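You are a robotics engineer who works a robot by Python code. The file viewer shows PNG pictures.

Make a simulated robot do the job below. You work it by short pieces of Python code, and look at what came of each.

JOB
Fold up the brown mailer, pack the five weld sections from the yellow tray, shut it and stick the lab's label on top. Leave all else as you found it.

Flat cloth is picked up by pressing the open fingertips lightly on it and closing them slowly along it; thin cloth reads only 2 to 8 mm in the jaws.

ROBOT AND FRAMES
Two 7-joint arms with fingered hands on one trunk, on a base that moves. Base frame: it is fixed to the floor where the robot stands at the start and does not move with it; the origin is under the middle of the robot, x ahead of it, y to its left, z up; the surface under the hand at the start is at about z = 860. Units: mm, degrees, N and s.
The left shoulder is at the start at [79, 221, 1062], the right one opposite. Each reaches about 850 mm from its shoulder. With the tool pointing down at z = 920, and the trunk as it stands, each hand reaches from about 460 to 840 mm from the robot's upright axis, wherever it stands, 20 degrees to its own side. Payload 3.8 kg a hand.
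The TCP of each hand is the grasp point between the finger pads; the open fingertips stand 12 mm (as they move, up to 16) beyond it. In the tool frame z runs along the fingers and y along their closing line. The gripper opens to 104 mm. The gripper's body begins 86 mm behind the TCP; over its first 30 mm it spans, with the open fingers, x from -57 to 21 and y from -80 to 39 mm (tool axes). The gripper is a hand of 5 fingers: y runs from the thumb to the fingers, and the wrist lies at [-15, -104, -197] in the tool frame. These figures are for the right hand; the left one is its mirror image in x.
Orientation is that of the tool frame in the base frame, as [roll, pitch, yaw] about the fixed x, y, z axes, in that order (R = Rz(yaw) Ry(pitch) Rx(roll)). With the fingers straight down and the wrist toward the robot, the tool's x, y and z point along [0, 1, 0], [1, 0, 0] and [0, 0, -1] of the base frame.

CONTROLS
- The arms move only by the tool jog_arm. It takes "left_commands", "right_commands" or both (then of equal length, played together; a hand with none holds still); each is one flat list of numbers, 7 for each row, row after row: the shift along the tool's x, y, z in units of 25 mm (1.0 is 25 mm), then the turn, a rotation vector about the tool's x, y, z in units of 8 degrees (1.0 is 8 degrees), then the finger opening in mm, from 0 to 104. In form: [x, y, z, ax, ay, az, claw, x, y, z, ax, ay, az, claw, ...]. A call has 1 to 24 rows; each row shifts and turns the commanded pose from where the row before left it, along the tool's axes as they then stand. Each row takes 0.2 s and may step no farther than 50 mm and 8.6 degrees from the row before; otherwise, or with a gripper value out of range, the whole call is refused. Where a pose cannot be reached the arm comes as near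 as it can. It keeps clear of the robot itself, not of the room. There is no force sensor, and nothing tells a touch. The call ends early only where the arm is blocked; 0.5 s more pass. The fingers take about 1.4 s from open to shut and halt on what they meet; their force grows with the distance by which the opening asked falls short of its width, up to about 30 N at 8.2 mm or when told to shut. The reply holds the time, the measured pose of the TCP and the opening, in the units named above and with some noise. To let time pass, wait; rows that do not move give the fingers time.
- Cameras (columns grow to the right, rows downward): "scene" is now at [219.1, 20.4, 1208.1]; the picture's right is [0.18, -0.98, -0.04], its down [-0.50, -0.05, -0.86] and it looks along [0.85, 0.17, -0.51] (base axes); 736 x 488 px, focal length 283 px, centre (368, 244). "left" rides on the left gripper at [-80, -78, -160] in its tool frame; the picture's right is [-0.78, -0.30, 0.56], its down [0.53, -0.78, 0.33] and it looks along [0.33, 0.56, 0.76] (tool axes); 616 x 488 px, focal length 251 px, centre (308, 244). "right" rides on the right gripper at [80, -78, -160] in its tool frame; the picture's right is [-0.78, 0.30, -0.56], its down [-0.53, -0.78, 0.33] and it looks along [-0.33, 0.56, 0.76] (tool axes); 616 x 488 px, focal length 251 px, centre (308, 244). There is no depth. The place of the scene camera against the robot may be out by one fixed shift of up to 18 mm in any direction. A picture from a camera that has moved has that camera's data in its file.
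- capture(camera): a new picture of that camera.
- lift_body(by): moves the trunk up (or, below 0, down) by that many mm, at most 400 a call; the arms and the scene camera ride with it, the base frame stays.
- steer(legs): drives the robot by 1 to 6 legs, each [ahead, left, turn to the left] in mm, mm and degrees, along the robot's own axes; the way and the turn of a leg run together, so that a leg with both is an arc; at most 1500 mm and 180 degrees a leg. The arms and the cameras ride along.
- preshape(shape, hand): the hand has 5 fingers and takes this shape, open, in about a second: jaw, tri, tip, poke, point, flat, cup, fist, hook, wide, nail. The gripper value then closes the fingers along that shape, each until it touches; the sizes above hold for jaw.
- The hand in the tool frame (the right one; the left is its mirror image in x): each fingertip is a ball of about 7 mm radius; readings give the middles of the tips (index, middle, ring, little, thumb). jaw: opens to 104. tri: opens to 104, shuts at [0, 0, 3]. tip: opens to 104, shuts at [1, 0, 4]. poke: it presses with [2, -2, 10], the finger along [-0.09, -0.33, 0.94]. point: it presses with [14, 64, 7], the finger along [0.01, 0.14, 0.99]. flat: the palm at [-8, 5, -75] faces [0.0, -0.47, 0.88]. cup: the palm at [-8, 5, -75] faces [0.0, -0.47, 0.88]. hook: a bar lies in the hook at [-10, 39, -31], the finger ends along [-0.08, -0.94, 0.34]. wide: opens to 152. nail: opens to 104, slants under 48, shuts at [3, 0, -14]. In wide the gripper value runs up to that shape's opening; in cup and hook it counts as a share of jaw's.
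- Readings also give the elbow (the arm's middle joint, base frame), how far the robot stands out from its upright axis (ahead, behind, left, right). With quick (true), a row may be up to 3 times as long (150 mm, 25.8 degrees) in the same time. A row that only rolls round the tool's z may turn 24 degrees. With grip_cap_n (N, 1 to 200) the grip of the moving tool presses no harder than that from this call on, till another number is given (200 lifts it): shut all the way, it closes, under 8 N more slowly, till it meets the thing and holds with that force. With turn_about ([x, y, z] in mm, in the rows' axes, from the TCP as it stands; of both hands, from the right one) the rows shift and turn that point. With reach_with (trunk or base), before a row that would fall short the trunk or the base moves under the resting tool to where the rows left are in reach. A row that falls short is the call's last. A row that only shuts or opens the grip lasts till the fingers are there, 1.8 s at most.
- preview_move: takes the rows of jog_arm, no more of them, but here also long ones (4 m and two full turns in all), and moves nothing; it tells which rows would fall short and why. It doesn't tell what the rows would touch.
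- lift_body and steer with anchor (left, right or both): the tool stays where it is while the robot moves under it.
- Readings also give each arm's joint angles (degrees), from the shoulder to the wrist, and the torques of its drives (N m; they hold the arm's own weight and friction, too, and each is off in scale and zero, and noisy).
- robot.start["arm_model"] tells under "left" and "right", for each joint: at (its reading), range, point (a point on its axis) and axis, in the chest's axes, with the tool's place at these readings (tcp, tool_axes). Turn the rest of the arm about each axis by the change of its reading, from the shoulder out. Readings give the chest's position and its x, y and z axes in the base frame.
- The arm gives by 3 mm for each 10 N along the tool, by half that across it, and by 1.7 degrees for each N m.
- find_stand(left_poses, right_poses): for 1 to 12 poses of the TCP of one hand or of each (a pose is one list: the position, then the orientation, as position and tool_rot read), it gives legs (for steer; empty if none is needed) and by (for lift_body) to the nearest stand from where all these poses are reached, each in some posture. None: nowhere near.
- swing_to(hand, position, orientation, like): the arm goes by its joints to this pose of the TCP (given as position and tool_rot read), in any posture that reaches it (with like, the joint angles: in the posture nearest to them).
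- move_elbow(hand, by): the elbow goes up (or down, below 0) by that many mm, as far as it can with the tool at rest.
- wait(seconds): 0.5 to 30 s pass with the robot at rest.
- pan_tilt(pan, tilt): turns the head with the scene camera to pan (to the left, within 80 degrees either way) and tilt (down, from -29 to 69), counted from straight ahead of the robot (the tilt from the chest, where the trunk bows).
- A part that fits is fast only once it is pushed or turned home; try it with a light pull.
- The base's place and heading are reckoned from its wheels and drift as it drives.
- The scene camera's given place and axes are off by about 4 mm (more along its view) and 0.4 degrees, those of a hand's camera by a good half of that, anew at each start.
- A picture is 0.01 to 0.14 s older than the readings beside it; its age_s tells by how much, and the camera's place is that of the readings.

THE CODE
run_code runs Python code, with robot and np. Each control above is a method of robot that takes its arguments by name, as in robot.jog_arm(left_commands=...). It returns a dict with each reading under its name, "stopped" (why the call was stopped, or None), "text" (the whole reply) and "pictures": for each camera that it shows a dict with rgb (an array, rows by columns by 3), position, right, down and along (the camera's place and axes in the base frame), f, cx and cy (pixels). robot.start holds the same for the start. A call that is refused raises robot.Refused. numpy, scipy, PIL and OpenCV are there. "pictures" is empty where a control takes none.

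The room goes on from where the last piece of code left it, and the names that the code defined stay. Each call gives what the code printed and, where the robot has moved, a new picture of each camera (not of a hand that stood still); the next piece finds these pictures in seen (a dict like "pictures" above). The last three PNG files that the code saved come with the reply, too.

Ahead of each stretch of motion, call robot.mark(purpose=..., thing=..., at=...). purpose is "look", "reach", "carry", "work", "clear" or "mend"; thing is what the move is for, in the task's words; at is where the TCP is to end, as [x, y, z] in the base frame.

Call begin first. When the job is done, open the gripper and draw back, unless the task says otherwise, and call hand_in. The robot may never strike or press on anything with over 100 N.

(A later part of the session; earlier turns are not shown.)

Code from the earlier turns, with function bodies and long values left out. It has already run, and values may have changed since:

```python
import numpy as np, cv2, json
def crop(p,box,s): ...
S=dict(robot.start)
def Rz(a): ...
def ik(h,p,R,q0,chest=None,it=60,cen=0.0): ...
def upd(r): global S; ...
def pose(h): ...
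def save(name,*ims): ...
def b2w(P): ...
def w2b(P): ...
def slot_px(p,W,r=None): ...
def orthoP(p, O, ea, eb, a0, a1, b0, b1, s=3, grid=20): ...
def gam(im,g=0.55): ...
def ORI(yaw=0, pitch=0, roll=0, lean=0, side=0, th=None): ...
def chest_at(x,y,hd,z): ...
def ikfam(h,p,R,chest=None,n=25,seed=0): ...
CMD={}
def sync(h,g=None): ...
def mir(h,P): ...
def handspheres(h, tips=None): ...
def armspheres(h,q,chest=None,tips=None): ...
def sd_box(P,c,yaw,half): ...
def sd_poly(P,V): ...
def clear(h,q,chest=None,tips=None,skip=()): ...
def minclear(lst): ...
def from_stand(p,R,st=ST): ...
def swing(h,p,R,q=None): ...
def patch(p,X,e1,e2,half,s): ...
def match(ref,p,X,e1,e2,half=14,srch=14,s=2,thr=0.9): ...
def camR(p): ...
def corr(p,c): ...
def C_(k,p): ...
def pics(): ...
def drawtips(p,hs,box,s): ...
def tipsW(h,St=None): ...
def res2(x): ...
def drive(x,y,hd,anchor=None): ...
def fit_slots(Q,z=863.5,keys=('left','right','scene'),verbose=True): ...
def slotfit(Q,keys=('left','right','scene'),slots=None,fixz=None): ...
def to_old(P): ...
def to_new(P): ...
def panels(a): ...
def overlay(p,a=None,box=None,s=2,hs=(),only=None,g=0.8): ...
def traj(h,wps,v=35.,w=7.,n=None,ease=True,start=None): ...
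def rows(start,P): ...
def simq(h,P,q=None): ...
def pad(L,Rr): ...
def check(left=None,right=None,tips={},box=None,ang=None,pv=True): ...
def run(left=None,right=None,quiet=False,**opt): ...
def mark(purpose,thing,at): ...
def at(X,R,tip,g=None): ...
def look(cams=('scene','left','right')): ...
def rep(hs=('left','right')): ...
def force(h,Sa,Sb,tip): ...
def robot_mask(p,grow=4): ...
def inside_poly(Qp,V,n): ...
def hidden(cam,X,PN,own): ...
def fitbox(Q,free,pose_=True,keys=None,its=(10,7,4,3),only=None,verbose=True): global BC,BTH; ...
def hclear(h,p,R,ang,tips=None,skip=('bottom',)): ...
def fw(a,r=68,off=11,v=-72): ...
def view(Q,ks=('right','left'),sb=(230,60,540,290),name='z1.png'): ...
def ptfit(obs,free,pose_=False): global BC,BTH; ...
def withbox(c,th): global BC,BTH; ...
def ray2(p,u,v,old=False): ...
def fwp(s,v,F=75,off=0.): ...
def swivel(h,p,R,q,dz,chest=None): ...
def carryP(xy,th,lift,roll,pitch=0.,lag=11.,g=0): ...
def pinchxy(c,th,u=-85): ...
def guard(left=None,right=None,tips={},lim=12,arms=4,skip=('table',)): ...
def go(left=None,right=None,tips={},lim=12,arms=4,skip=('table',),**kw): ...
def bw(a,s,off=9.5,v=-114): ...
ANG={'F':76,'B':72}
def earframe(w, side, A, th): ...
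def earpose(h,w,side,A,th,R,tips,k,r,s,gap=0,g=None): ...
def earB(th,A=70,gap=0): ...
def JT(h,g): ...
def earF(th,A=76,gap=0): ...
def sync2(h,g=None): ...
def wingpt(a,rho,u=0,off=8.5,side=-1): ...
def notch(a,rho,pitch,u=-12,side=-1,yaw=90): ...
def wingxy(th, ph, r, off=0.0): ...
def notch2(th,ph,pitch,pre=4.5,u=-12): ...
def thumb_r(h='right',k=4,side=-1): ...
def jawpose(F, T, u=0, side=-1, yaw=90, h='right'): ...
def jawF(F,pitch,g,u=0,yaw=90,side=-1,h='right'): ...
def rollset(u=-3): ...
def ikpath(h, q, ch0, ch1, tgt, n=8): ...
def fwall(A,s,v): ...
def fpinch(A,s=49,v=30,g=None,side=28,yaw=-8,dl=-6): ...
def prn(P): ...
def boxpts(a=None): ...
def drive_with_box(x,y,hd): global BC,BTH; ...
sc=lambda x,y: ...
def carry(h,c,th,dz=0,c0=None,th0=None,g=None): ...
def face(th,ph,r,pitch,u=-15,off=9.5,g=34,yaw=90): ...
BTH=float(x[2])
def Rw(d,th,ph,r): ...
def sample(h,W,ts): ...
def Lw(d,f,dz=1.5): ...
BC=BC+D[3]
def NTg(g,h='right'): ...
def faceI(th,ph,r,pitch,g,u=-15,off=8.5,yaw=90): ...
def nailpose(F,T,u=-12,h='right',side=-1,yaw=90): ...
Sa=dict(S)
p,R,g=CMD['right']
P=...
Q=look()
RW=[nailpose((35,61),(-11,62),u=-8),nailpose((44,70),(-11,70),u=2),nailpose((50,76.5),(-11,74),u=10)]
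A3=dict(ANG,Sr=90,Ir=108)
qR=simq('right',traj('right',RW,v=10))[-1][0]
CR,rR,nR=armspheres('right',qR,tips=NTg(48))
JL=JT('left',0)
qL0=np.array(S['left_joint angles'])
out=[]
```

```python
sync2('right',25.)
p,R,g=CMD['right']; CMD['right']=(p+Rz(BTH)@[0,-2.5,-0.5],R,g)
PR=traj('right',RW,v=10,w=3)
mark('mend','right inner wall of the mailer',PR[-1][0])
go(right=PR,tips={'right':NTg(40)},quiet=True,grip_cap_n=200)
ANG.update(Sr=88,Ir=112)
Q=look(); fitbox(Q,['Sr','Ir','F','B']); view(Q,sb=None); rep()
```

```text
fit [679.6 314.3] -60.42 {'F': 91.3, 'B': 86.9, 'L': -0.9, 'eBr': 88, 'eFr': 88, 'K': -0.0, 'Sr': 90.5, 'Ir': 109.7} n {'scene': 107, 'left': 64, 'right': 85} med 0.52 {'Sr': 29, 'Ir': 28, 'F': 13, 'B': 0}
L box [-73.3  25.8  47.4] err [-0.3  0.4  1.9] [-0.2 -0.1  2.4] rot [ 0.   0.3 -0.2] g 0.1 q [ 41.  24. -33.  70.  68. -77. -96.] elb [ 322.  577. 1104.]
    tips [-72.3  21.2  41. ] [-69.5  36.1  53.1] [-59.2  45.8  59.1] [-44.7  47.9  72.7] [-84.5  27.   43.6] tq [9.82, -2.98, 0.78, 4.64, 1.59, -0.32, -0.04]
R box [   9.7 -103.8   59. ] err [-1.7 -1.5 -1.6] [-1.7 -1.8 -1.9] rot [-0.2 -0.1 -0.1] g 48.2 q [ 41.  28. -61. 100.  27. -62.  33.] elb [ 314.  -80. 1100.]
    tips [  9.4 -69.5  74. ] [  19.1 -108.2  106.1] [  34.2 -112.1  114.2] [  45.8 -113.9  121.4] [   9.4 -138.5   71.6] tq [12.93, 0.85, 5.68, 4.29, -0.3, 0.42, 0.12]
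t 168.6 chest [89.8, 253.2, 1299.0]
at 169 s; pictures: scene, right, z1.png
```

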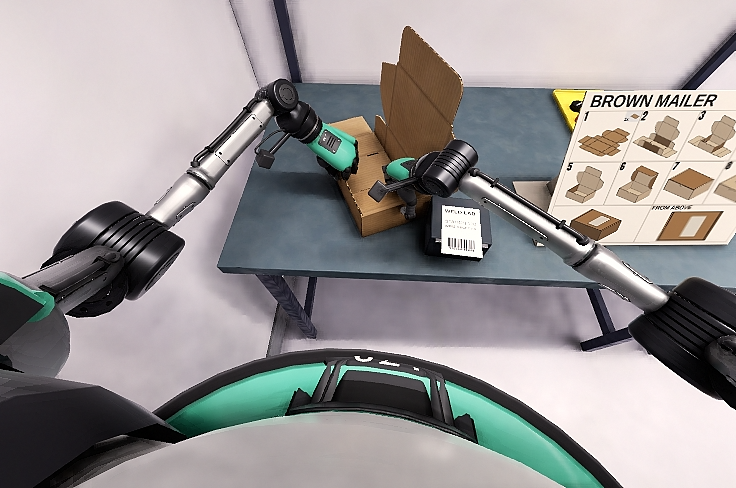

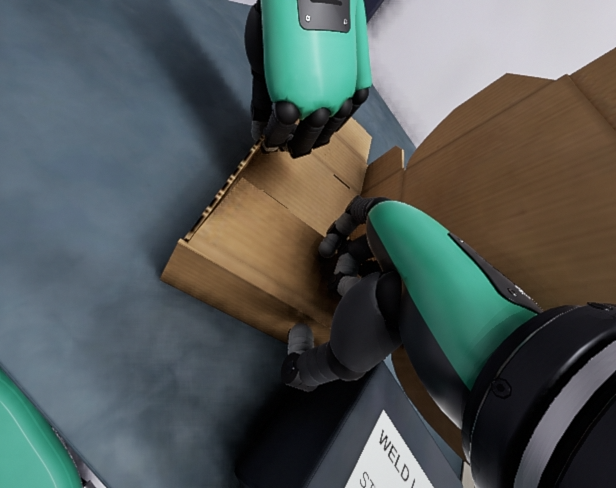

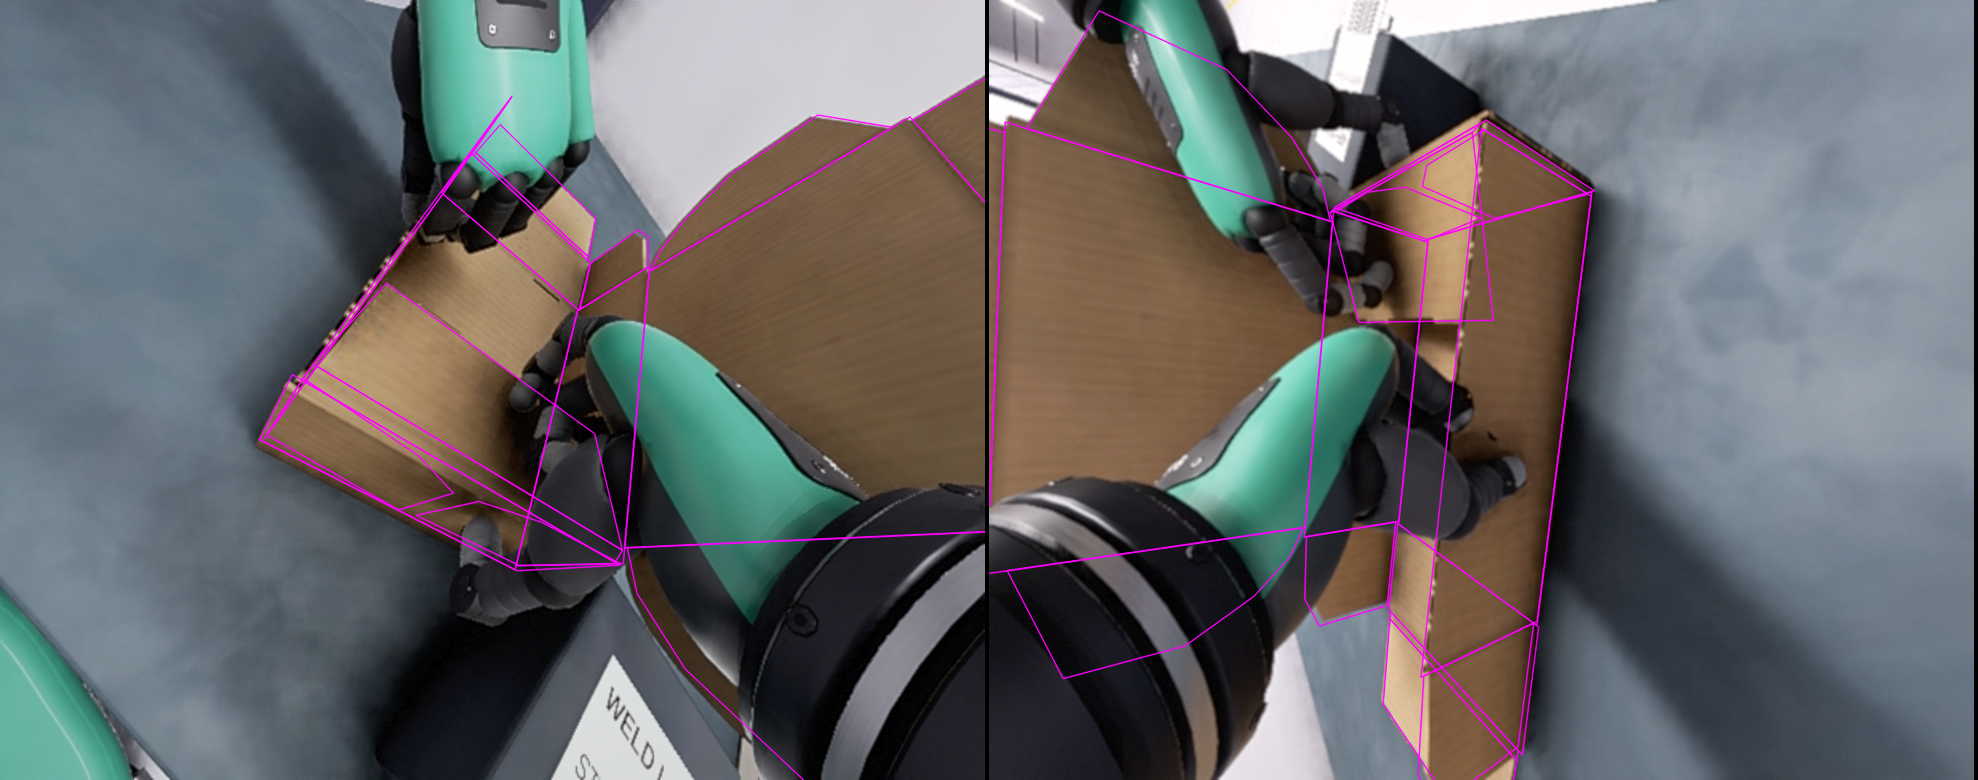

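```python
pL,RL,_=CMD['left']
c=wingxy(90,112,50,8.0); RLp=ORI(0,22,side=-8)
tgt=at((-53,-122.5+c[0],c[1]),RLp,JL[4],0)
W=[(pL+[0,0,3.],RL,30.),(pL+[0,0,52.],RL,30.),(b2w([-66,-25,112]),ORI(-12,16,side=6),12.),(tgt[0]+[0,0,22.],RLp,0.),tgt]
P=traj('left',W,v=26,w=7)
for i,(p,R,g) in enumerate(P): print(i,w2b(p),round(g),hclear('left',p,R,ANG,JT('left',g)))
check(left=P,tips={'left':JL,'right':NTg(48)},pv=True)
```

```text
0 [-73.   25.7  45.5] 7 {'F': (-5, 'thumb')}
1 [-73.   25.7  47. ] 22 {'F': (1, 'thumb'), 'Ir': (24, 'f0')}
2 [-73.   25.7  55.7] 30 {'F': (3, 'thumb')}
3 [-73.   25.7  87.5] 30 {'F': (7, 'thumb')}
4 [-73.   25.2  99.5] 29 {'F': (14, 'f0')}
5 [-72.7  21.  103.8] 26 {'F': (17, 'thumb')}
6 [-72.1  13.4 107.1] 23 {'F': (19, 'thumb')}
7 [-71.1   3.5 109.5] 20 {'F': (20, 'thumb')}
8 [-69.5  -7.7 111.1] 17 {'F': (20, 'thumb')}
9 [-67.4 -19.  111.9] 14 {'F': (19, 'thumb')}
10 [-63.9 -30.9 111.7] 10 {'F': (19, 'thumb')}
11 [-55.9 -48.7 109.2] 6 {'F': (19, 'thumb')}
12 [-48.3 -63.8 104.2] 2 {'F': (22, 'thumb'), 'Ir': (25, 'thumb')}
13 [-46.7 -67.   92.6] 0 {'F': (15, 'thumb'), 'Ir': (13, 'thumb')}
14 [-46.7 -67.   78. ] 0 {'F': (3, 'thumb'), 'Ir': (-1, 'thumb')}
left 15 rows; ikerr 0.0 margin [ 83.  45. 114.  48.  92.  34.  76.] q end [ 17.  22. -18.  93.  72. -62. -46.] elbow [ 229.  576. 1042.]
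    {'table': (33, 'f0', 0), 'printer': (101, 'f0', 14), 'label': (120, 'f0', 14), 'card': (347, 'f0', 13), 'wall': (60, 'upper', 9)}
    arms apart (14, 'f0', 'palm', 13)
    preview: every row is in reach | left fingertips at the last pose, as now bent (base frame): [[594.0, 311.0, 939.0], [603.0, 329.0, 938.0], [617.0, 337.0, 937.0], [633.0, 342.0, 946.0], [586.0, 320.0, 937.0]]
at 169 s; pictures: scene
```

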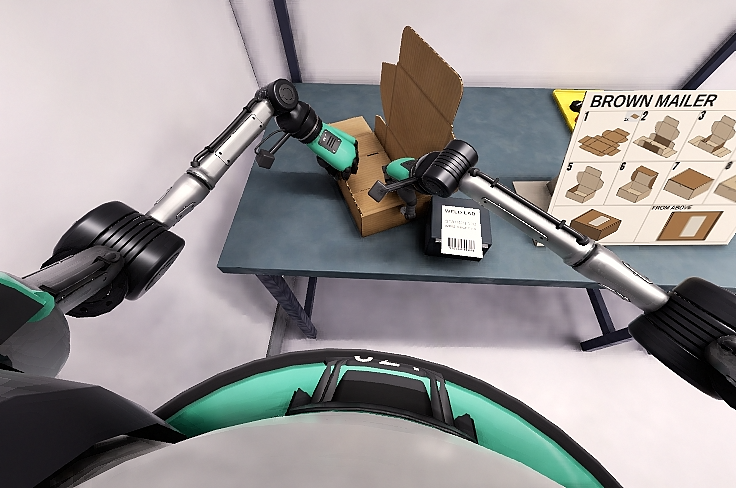

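```python
RLp=ORI(0,20,side=-8); tgt=at((-52,-122.5+c[0],c[1]),RLp,JL[4],0)
W=[(pL+[0,0,3.],RL,30.),(pL+[0,0,50.]+Rz(BTH)@[0,-6,0],RL,30.),(tgt[0]+[0,0,20.],RLp,0.)]
P=traj('left',W,v=28,w=8)
print([min([v[0] for v in hclear('left',p,R,ANG,JT('left',g)).values()]+[25]) for p,R,g in P])
mark('mend','right inner wall of the mailer',tgt[0])
go(left=P,tips={'left':JL,'right':NTg(48)},quiet=True)
Q=look(); fitbox(Q,['Sr','Ir','F','B']); view(Q,sb=(280,60,520,270)); rep()
```

```text
[-5, 1, 4, 11, 11, 9, 7, 5, 7, 11, 18, 18]
fit [681.8 314.4] -61.39 {'F': 93.9, 'B': 85.7, 'L': -0.9, 'eBr': 88, 'eFr': 88, 'K': -0.0, 'Sr': 84.7, 'Ir': 122.7} n {'scene': 117, 'left': 10, 'right': 57} med 0.53 {'Sr': 25, 'Ir': 29, 'F': 1, 'B': 0}
L box [-45.2 -73.5  99. ] err [-0.4 -3.8  0.8] [ 0.8 -3.6  1.5] rot [-0.6  0.2 -0.6] g 0.1 q [ 19.  24. -20.  96.  71. -64. -40.] elb [ 242.  583. 1048.]
    tips [-38.9 -78.9  98.4] [-40.6 -63.6  94.9] [-41.9 -45.6  96.1] [-44.  -29.7 105.3] [-50.4 -74.2  94.6] tq [11.53, 1.57, 3.09, 6.28, 0.71, 0.65, 0.01]
R box [  11.4 -106.1   59. ] err [-1.5 -1.4 -2.3] [ 0.3 -2.9 -1.3] rot [ 0.1 -0.1 -0. ] g 48.2 q [ 40.  28. -61. 100.  27. -62.  33.] elb [ 314.  -85. 1100.]
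    tips [  9.3 -75.6  74.7] [  20.9 -110.6  106. ] [  35.9 -115.3  114.5] [  47.8 -115.9  121.3] [  10.5 -138.8   72.1] tq [12.62, 0.69, 5.54, 4.52, -0.32, 0.44, 0.13]
t 172.1 chest [90.1, 251.2, 1299.7]
at 172 s; pictures: scene, left, z1.png, z2.png
```

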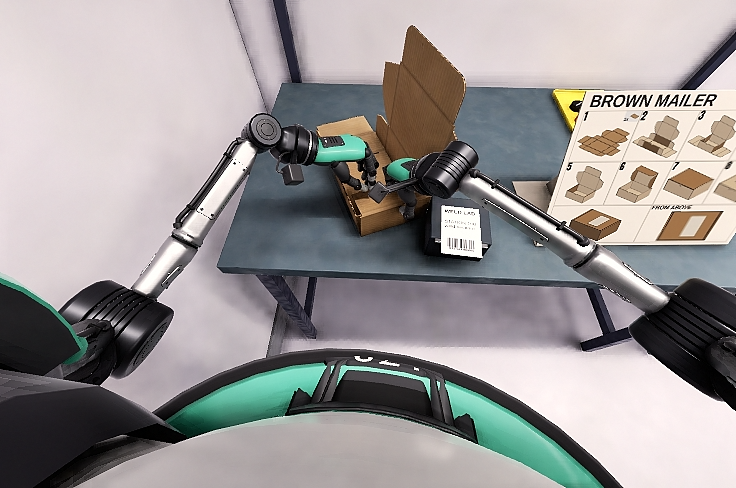

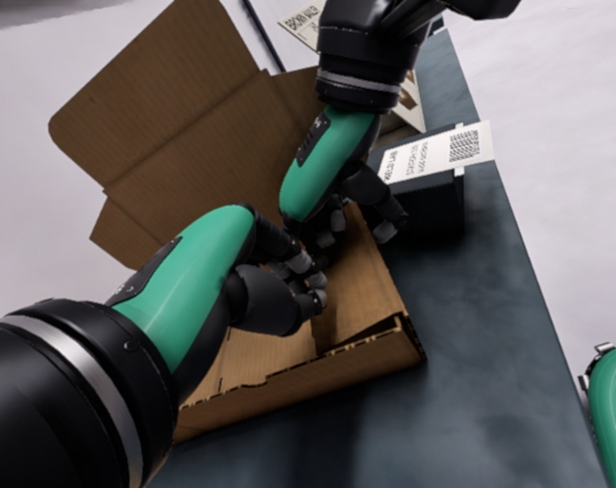

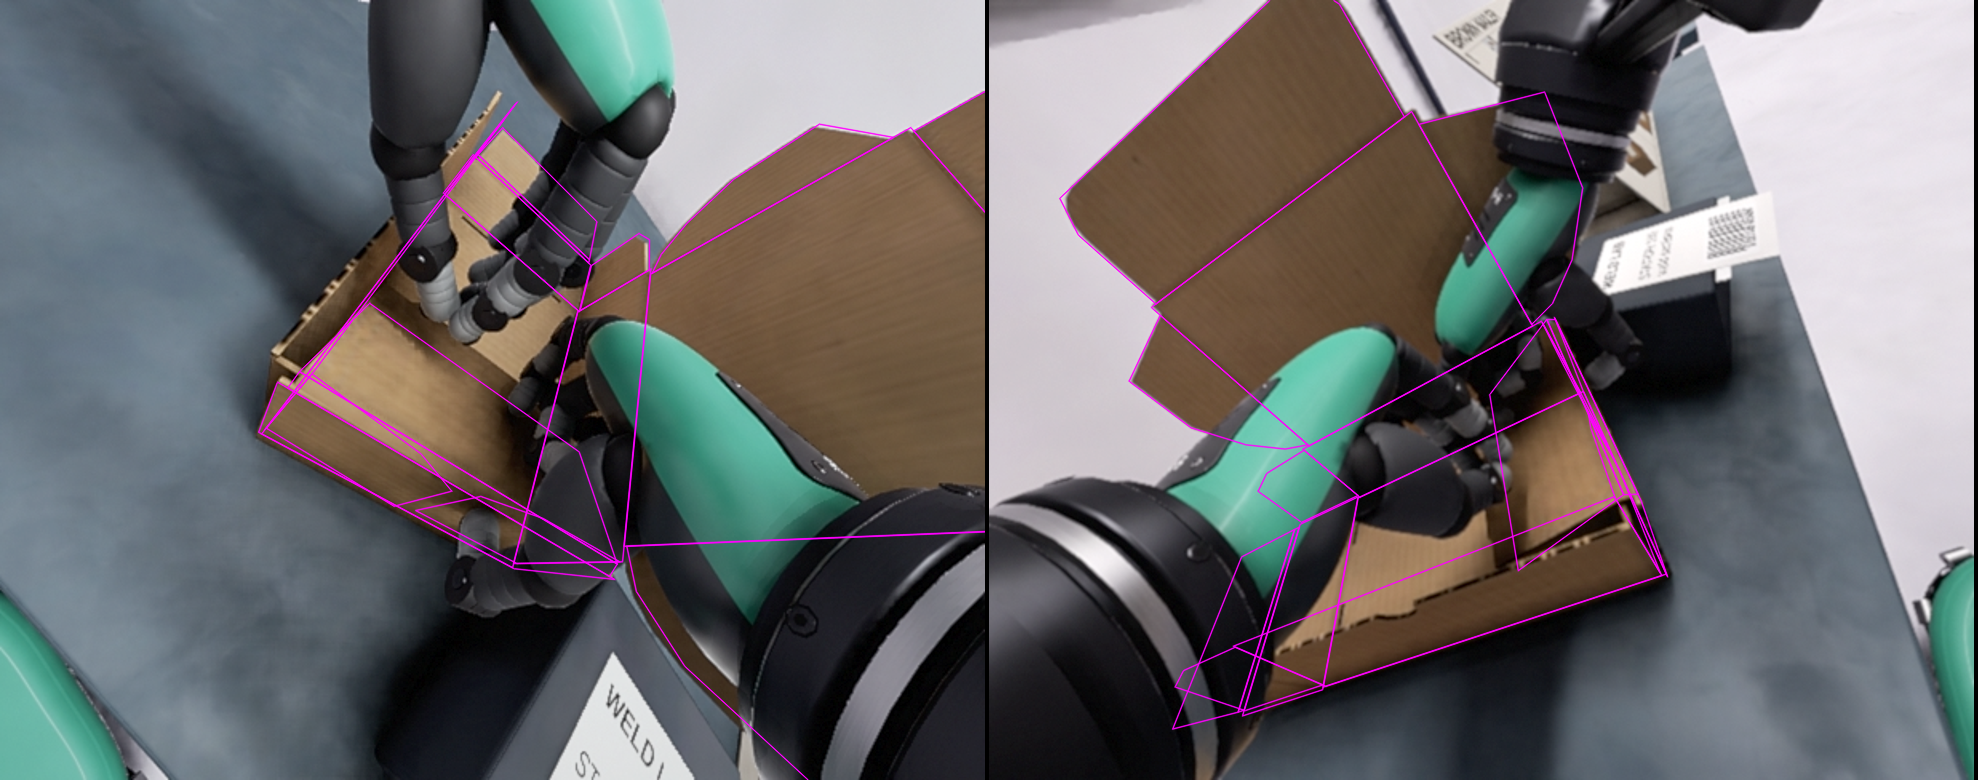

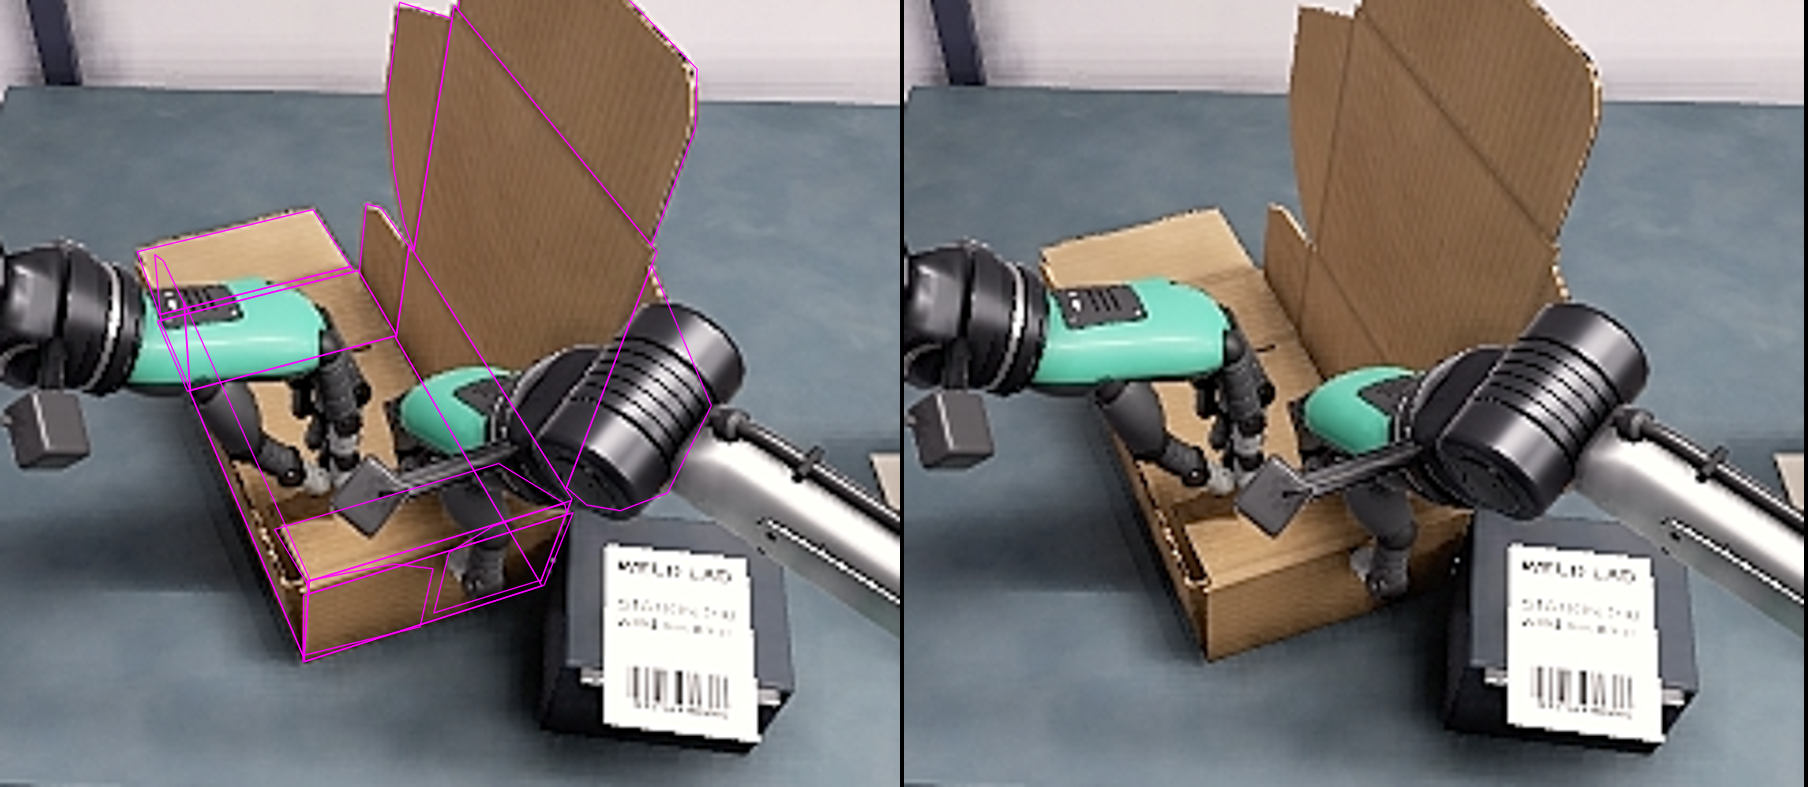

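```python
ANG.update(F=83); fitbox(Q,['Sr','Ir','F','B'],its=(5,4,3))
sync2('left',0.); sync2('right',48.)
th,ph=ANG['Sr'],ANG['Ir']
c=wingxy(th,ph,52,5.5); print(c)
tgt=at((-51,-122.5+c[0],c[1]),RLp,JL[4],0)
print(hclear('left',tgt[0],tgt[1],ANG,JL),[w2b(tgt[0]+RLp@t) for t in JL])
P=traj('left',[tgt],v=12)
check(left=P,tips={'left':JL},pv=False)
mark('mend','right inner wall of the mailer',tgt[0])
Sa=dict(S)
go(left=P,tips={'left':JL},quiet=True)
Q=look(); fitbox(Q,['Sr','Ir','F','B'],its=(5,4,3)); view(Q,sb=None); rep(); print(force('left',S,Sa,JL[4])[0])
```

```text
fit [682.2 314.6] -61.36 {'F': 84.7, 'B': 85.6, 'L': -0.9, 'eBr': 88, 'eFr': 88, 'K': -0.0, 'Sr': 84.5, 'Ir': 123.2} n {'scene': 127, 'left': 17, 'right': 68} med 0.47 {'Sr': 25, 'Ir': 33, 'F': 26, 'B': 0}
[46.5 64. ]
{'F': (9, 'thumb'), 'Ir': (-1, 'thumb')} [array([-36.5, -81.2,  68.9]), array([-36.8, -64.3,  66.6]), array([-37.5, -47.4,  68.3]), array([-40. , -30.9,  78.1]), array([-51., -76.,  64.])]
left 4 rows; ikerr 0.0 margin [ 83.  46. 127.  49.  93.  51. 128.] q end [ 17.  23. -20.  93.  71. -61. -44.] elbow [ 231.  578. 1045.]
    {'table': (58, 'thumb', 3), 'printer': (95, 'f0', 3), 'label': (114, 'f0', 3), 'card': (343, 'f0', 0), 'wall': (70, 'upper', 0)}
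    arms apart (12, 'f0', 'palm', 0)
fit [682.  314.4] -61.27 {'F': 84.5, 'B': 85.7, 'L': -0.9, 'eBr': 88, 'eFr': 88, 'K': -0.0, 'Sr': 83.1, 'Ir': 121.5} n {'scene': 138, 'left': 25, 'right': 66} med 0.71 {'Sr': 29, 'Ir': 22, 'F': 24, 'B': 0}
L box [-42.8 -74.6  70.9] err [1.6 0.3 0.4] [2.2 0.  2.5] rot [-0.1 -0.  -0.1] g 0.1 q [ 18.  23. -20.  93.  71. -61. -44.] elb [ 232.  577. 1046.]
    tips [-37.9 -80.6  69.1] [-39.3 -63.4  67. ] [-39.8 -46.7  68.3] [-42.  -30.8  77.7] [-41.6 -73.5  71.1] tq [10.34, 1.53, 2.37, 5.71, 0.32, 0.48, 0.05]
R box [  11.2 -106.6   58.2] err [-0.9  0.5 -0.9] [ 1.1 -1.3 -0.6] rot [-0.1 -0.1  0.1] g 47.4 q [ 40.  28. -62. 100.  27. -62.  33.] elb [ 314.  -85. 1100.]
    tips [ 10.  -76.3  74. ] [  20.6 -111.   105.3] [  35.6 -115.6  113.8] [  47.4 -116.2  120.6] [  11.3 -140.    70.6] tq [13.36, 0.47, 5.95, 4.56, -0.32, 0.53, 0.1]
t 173.4 chest [90.0, 251.2, 1299.7]
[-0.5  0.1  2.6]
at 173 s; pictures: scene, left, z1.png
```

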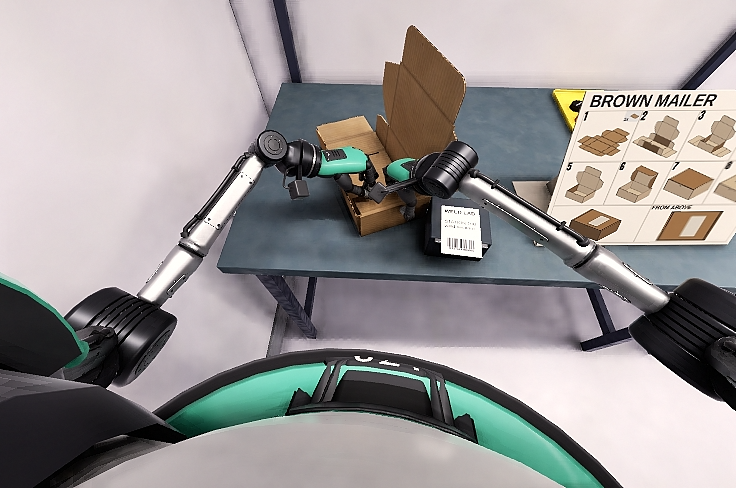

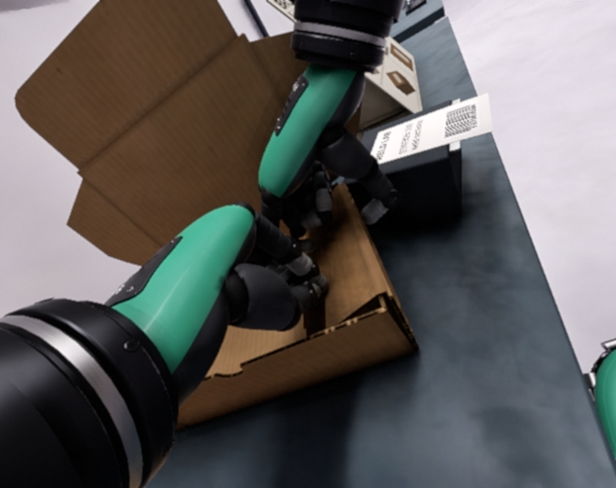

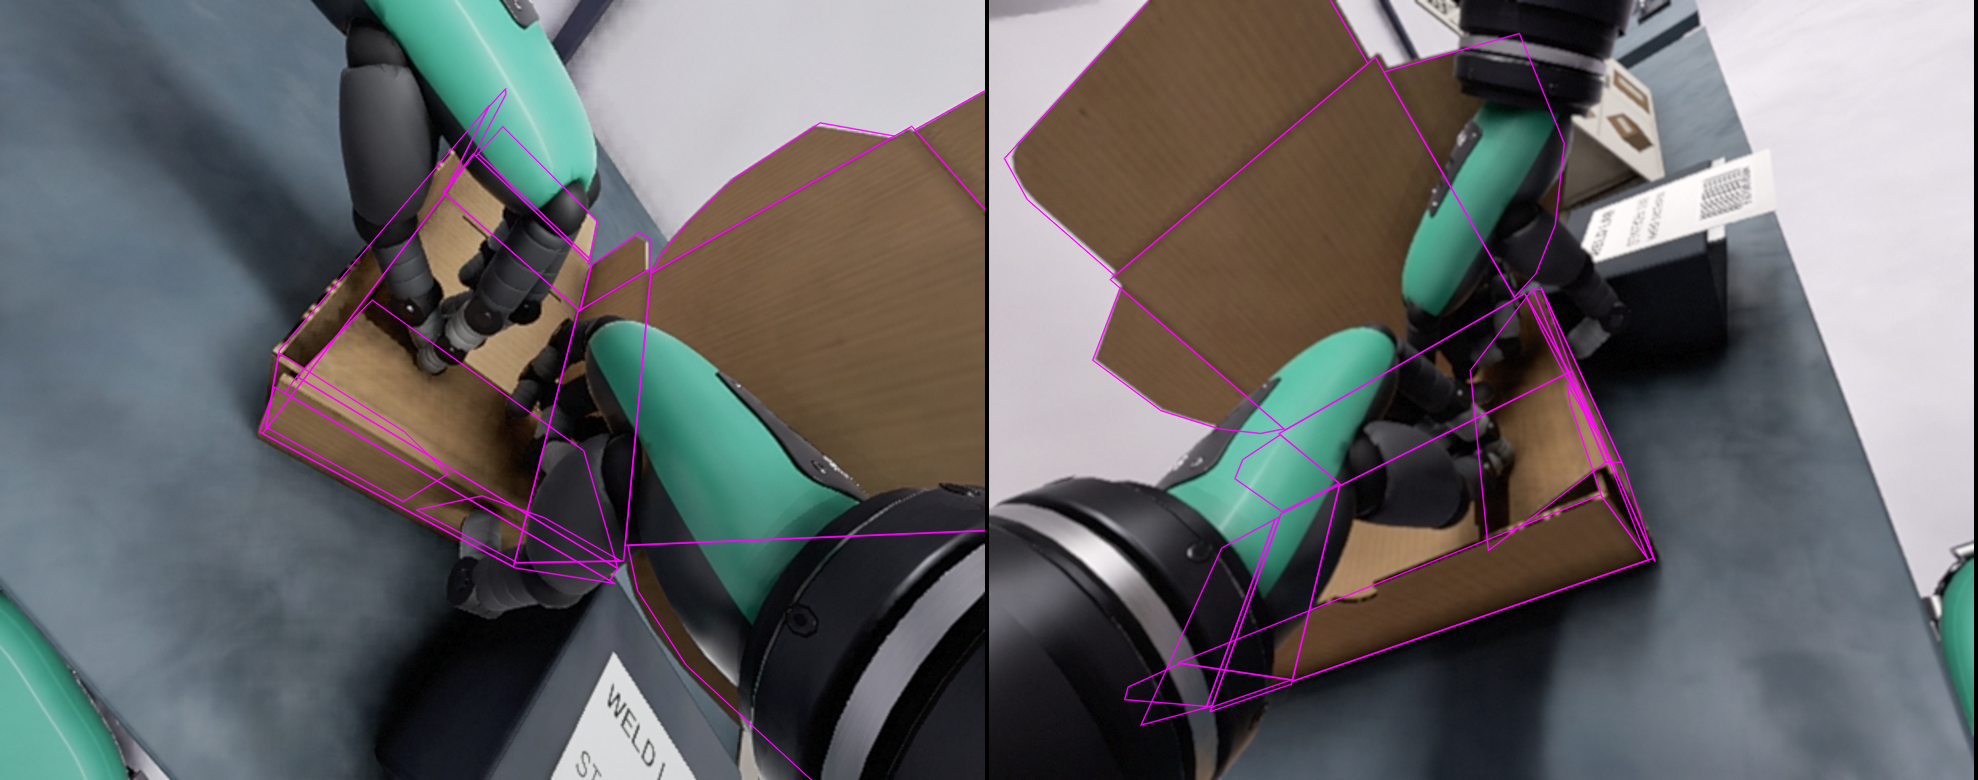

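```python
pR,RR,_=CMD['right']
W=[(pR+Rz(BTH)@[0,-2,14],RR,50.),(b2w([13,-112,106]),ORI(90,2),50.)]
P=traj('right',W,v=20)
JO=JT('right',104)
check(right=P,tips={'right':JO},pv=False); print(hclear('right',P[-1][0],P[-1][1],ANG,JO))
mark('mend','right inner wall of the mailer',P[-1][0])
go(right=P,tips={'right':NTg(50)},quiet=True)
upd(robot.preshape(shape='jaw',hand='right')); sync2('right',104.)
Q=look(); fitbox(Q,['Sr','Ir','F','B'],its=(8,5,4,3)); view(Q,sb=None); rep()
```

```text
right 4 rows; ikerr 0.0 margin [107.  51.  86.  38. 134.  46. 138.] q end [ 43.  29. -59. 106.  30. -69.  34.] elbow [ 321.  -90. 1111.]
    {'table': (56, 'thumb', 0), 'printer': (21, 'thumb', 1), 'label': (39, 'thumb', 1), 'card': (233, 'fore', 0), 'wall': (424, 'cam', 0)}
    arms apart (13, 'f1', 'f0', 0)
{'L': (25, 'palm')}
fit [681.1 314. ] -61.25 {'F': 83.6, 'B': 86.0, 'L': -0.9, 'eBr': 88, 'eFr': 88, 'K': -0.0, 'Sr': 83.9, 'Ir': 121.9} n {'scene': 152, 'left': 37, 'right': 104} med 0.56 {'Sr': 32, 'Ir': 41, 'F': 22, 'B': 0}
L box [-43.  -73.5  70.4] err [1.5 0.6 0.3] [1.9 0.  1.5] rot [-0.   0.1  0. ] g 0.1 q [ 18.  23. -20.  93.  71. -61. -44.] elb [ 234.  577. 1047.]
    tips [-38.  -79.4  68.5] [-39.4 -62.3  66.5] [-39.9 -45.5  67.8] [-42.2 -29.7  77.2] [-41.7 -72.3  70.6] tq [10.73, 1.21, 2.58, 5.81, 0.56, 0.38, 0.01]
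R box [  13.9 -110.2  105.3] err [-0.1  1.1 -0.2] [ 0.1 -1.1  0.2] rot [0. 0. 0.] g 97.3 q [ 44.  30. -60. 106.  31. -68.  34.] elb [ 323.  -92. 1112.]
    tips [  9.3 -53.  104.2] [ 24.6 -53.8 102.7] [ 41.9 -59.  105.1] [ 55.9 -62.1 121.5] [  12.1 -168.6  101.6] tq [13.31, 0.89, 6.33, 4.59, -0.48, 0.66, 0.1]
t 175.5 chest [90.1, 251.2, 1300.0]
at 176 s; pictures: scene, right, z1.png
```

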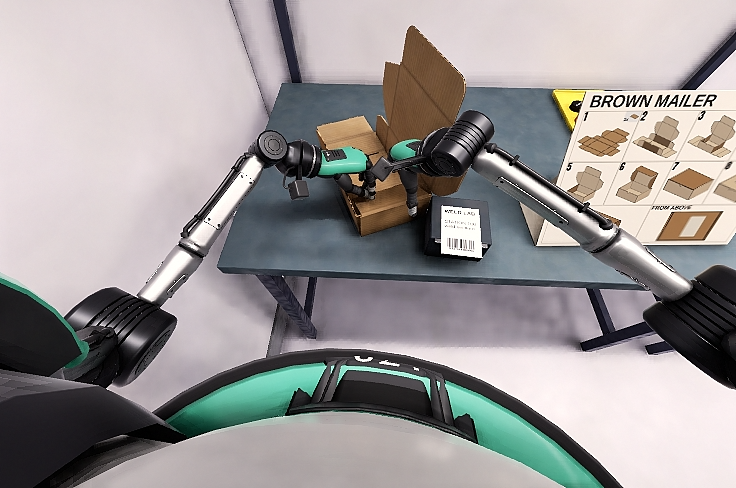

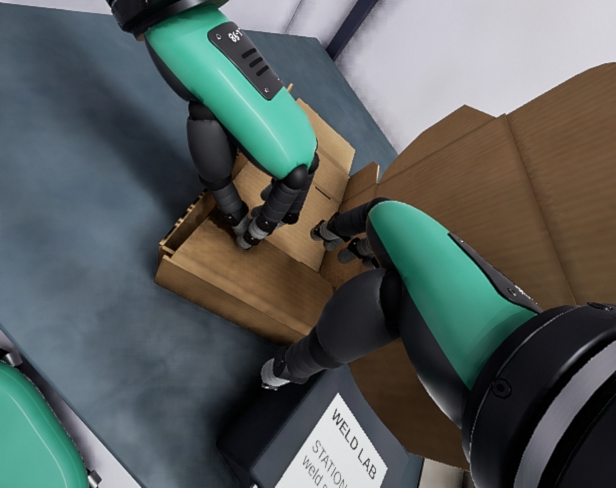

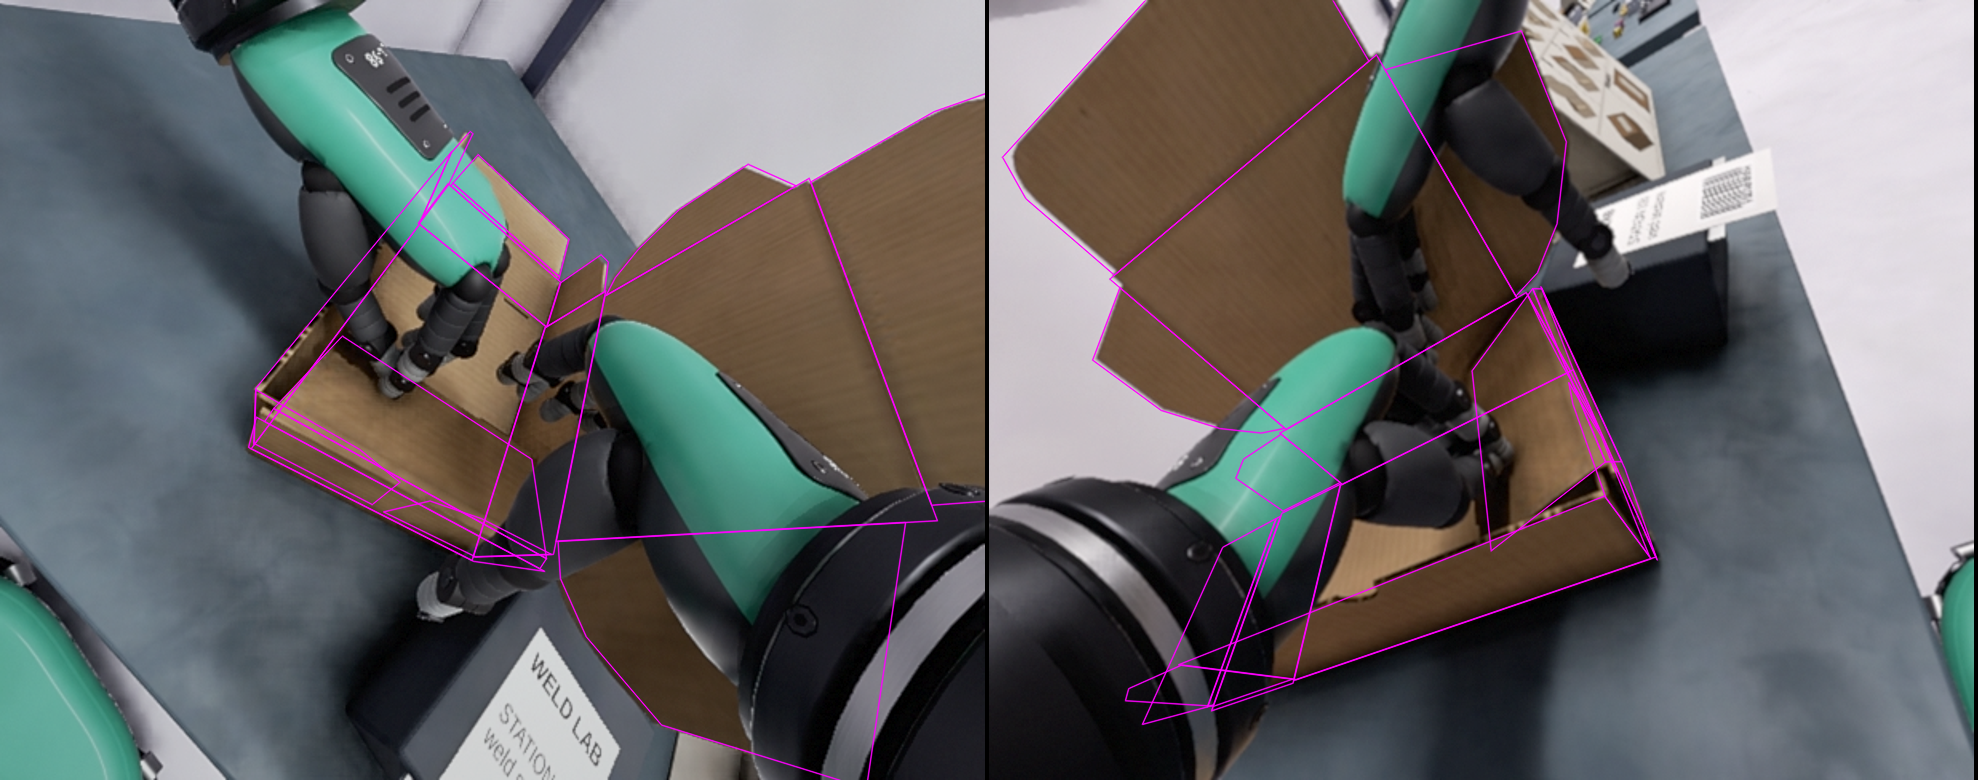

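```python
U0=11
W1=[jawpose((62,82),(-28,80),U0),jawpose(wingxy(84,123,56,8.5),(-15.5,57),U0)]
W2=[jawpose(wingxy(87,145,52,8.5),(-10.5,46),U0),jawpose(wingxy(90,166,48,8.5),(-8,39),U0)]
print([round(w[2]) for w in W1+W2])
P1=traj('right',W1,v=16,w=4); P2=traj('right',W2,v=9,w=3,start=P1[-1])
pL,RL,_=CMD['left']
PL=[CMD['left']]*(len(P1)+1)+traj('left',[(pL+Rz(BTH)@[-4,0,36],RL,0.)],n=3)
check(left=PL,right=P1+[P1[-1]]+P2,tips={'left':JL,'right':JT('right',40)},pv=False)
mark('work','right inner wall of the mailer',P2[-1][0])
Sa=dict(S)
go(left=PL,right=P1+[P1[-1]]+P2+[P2[-1]],tips={'left':JL,'right':JT('right',40)},quiet=True)
ANG.update(Sr=89,Ir=163)
Q=look(); fitbox(Q,['Sr','Ir','F','B'],its=(8,5,4,3)); view(Q,sb=None); rep(); print(S['right_fingertips'])
```

```text
[75, 52, 36, 19]
left 11 rows; ikerr 0.0 margin [ 83.  46. 127.  46.  93.  51. 128.] q end [ 19.  25. -19.  98.  71. -64. -39.] elbow [ 236.  587. 1051.]
    {'table': (58, 'thumb', 0), 'printer': (95, 'f0', 0), 'label': (114, 'f0', 0), 'card': (343, 'f0', 0), 'wall': (65, 'upper', 8)}
right 11 rows; ikerr 0.0 margin [105.  48.  84.  40. 133.  47. 135.] q end [ 43.  25. -63.  95.  31. -66.  32.] elbow [ 323.  -71. 1103.]
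    {'table': (29, 'f0', 10), 'printer': (19, 'f3', 10), 'label': (48, 'thumb', 9), 'card': (225, 'fore', 10), 'wall': (416, 'cam', 10)}
    arms apart (13, 'f0', 'palm', 7)
fit [684.  316.6] -61.41 {'F': 85.8, 'B': 85.1, 'L': -0.9, 'eBr': 88, 'eFr': 88, 'K': -0.0, 'Sr': 81.6, 'Ir': 141.4} n {'scene': 117, 'left': 24, 'right': 59} med 0.62 {'Sr': 28, 'Ir': 9, 'F': 19, 'B': 0}
L box [-46.7 -77.3 105. ] err [ 0.7  0.9 -0.6] [ 1.1  0.  -0.3] rot [-0.   0.1  0. ] g 0.1 q [ 19.  25. -19.  97.  71. -64. -39.] elb [ 238.  587. 1052.]
    tips [-41.7 -83.2 103.2] [-43.2 -66.  101.2] [-43.7 -49.3 102.5] [-46.  -33.5 111.9] [-45.4 -76.1 105.2] tq [11.64, 0.71, 3.34, 6.03, 0.67, 0.72, 0.05]
R box [  11.  -116.9   42. ] err [-1.4 -0.3  0.1] [-1.  -0.9  0.6] rot [ 0.3 -0.  -0.6] g 33.5 q [ 42.  25. -62.  96.  30. -66.  32.] elb [ 321.  -73. 1100.]
    tips [  5.8 -93.8  36. ] [ 22.2 -93.4  35.9] [ 39.6 -96.4  39.1] [ 54.3 -94.5  52.1] [  10.9 -137.2   41.4] tq [11.96, 1.87, 5.24, 3.97, -0.37, 0.15, 0.06]
t 178.8 chest [89.9, 251.4, 1300.0]
[[5.4, 23.4, 4.3], [-11.0, 23.9, 4.3], [-28.4, 20.8, 1.3], [-43.1, 21.9, -11.8], [0.0, -20.2, 2.0]]
at 179 s; pictures: scene, right, left, z1.png
```

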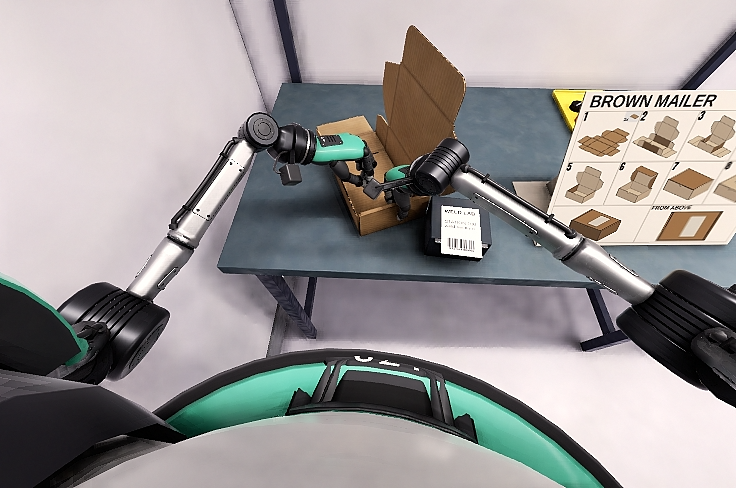

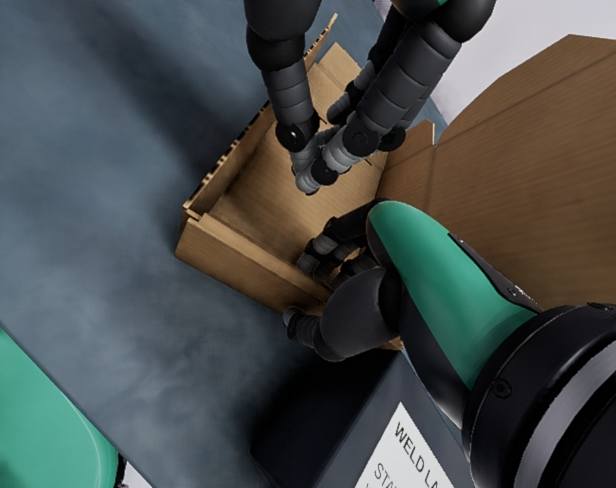

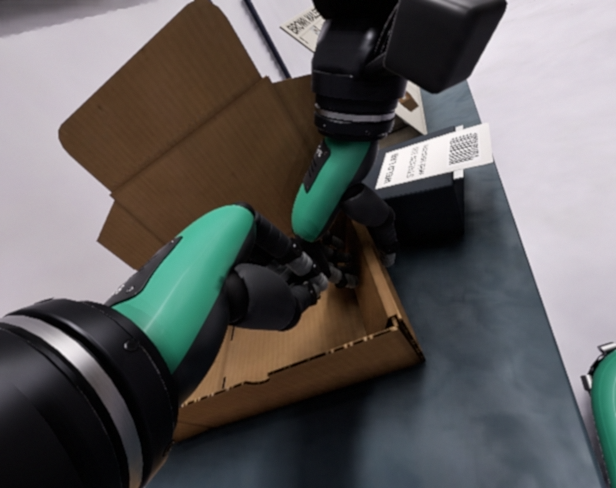

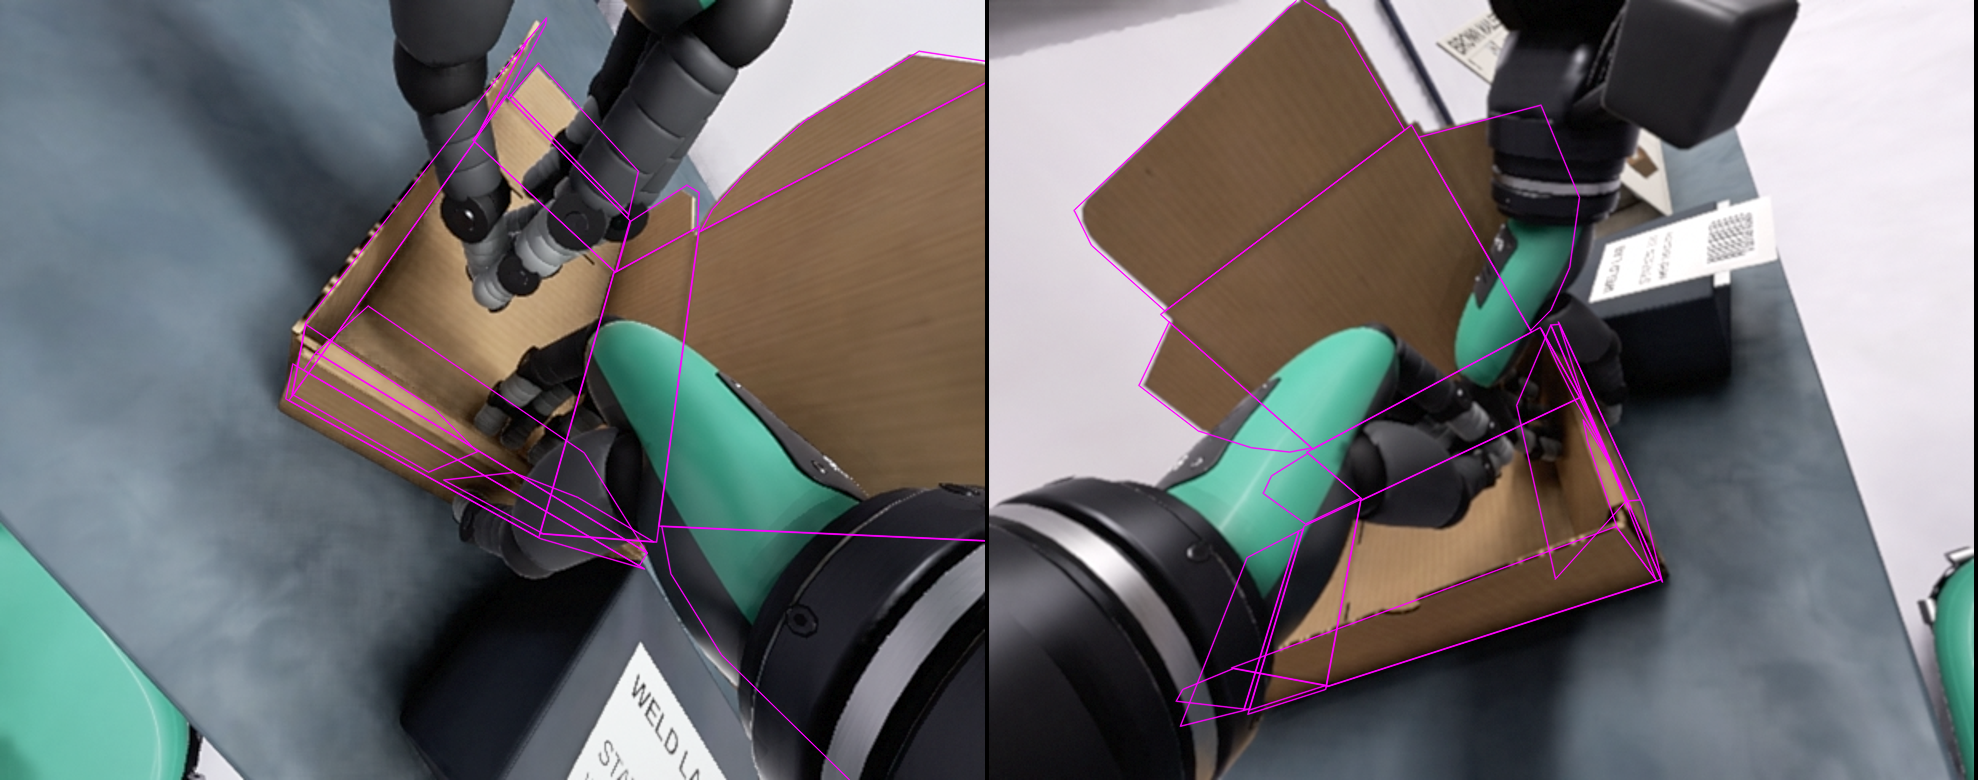

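```python
import inspect
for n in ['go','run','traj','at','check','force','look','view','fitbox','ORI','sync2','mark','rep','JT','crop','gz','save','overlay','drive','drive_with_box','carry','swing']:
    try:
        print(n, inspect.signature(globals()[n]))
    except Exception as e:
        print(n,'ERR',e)
print(BC,BTH,ANG)
Q=look()
for k in Q:
    save(Q[k]['rgb'],k+'.png') if False else None
print(Q.keys())
print(rep)
```

```text
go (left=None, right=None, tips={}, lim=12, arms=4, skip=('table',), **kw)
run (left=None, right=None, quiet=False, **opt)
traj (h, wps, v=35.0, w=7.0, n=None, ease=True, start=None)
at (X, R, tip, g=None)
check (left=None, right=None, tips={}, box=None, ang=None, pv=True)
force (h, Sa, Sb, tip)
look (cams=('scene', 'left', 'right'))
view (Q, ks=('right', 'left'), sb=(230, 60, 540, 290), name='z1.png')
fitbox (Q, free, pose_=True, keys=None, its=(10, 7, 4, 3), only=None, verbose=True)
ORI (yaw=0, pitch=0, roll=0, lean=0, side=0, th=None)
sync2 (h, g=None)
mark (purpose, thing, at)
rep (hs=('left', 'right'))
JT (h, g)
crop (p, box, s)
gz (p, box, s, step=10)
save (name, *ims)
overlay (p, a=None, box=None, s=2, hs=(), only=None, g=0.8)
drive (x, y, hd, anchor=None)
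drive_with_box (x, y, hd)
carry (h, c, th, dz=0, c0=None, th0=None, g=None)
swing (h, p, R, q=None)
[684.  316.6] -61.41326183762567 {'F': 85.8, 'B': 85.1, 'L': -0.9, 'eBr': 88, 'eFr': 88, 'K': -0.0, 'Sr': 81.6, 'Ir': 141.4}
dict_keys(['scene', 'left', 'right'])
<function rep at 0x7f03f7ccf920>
at 181 s; pictures: none, as the robot has not moved
```

```python
view(Q)
```

```text
at 181 s; pictures: z1.png, z2.png
```

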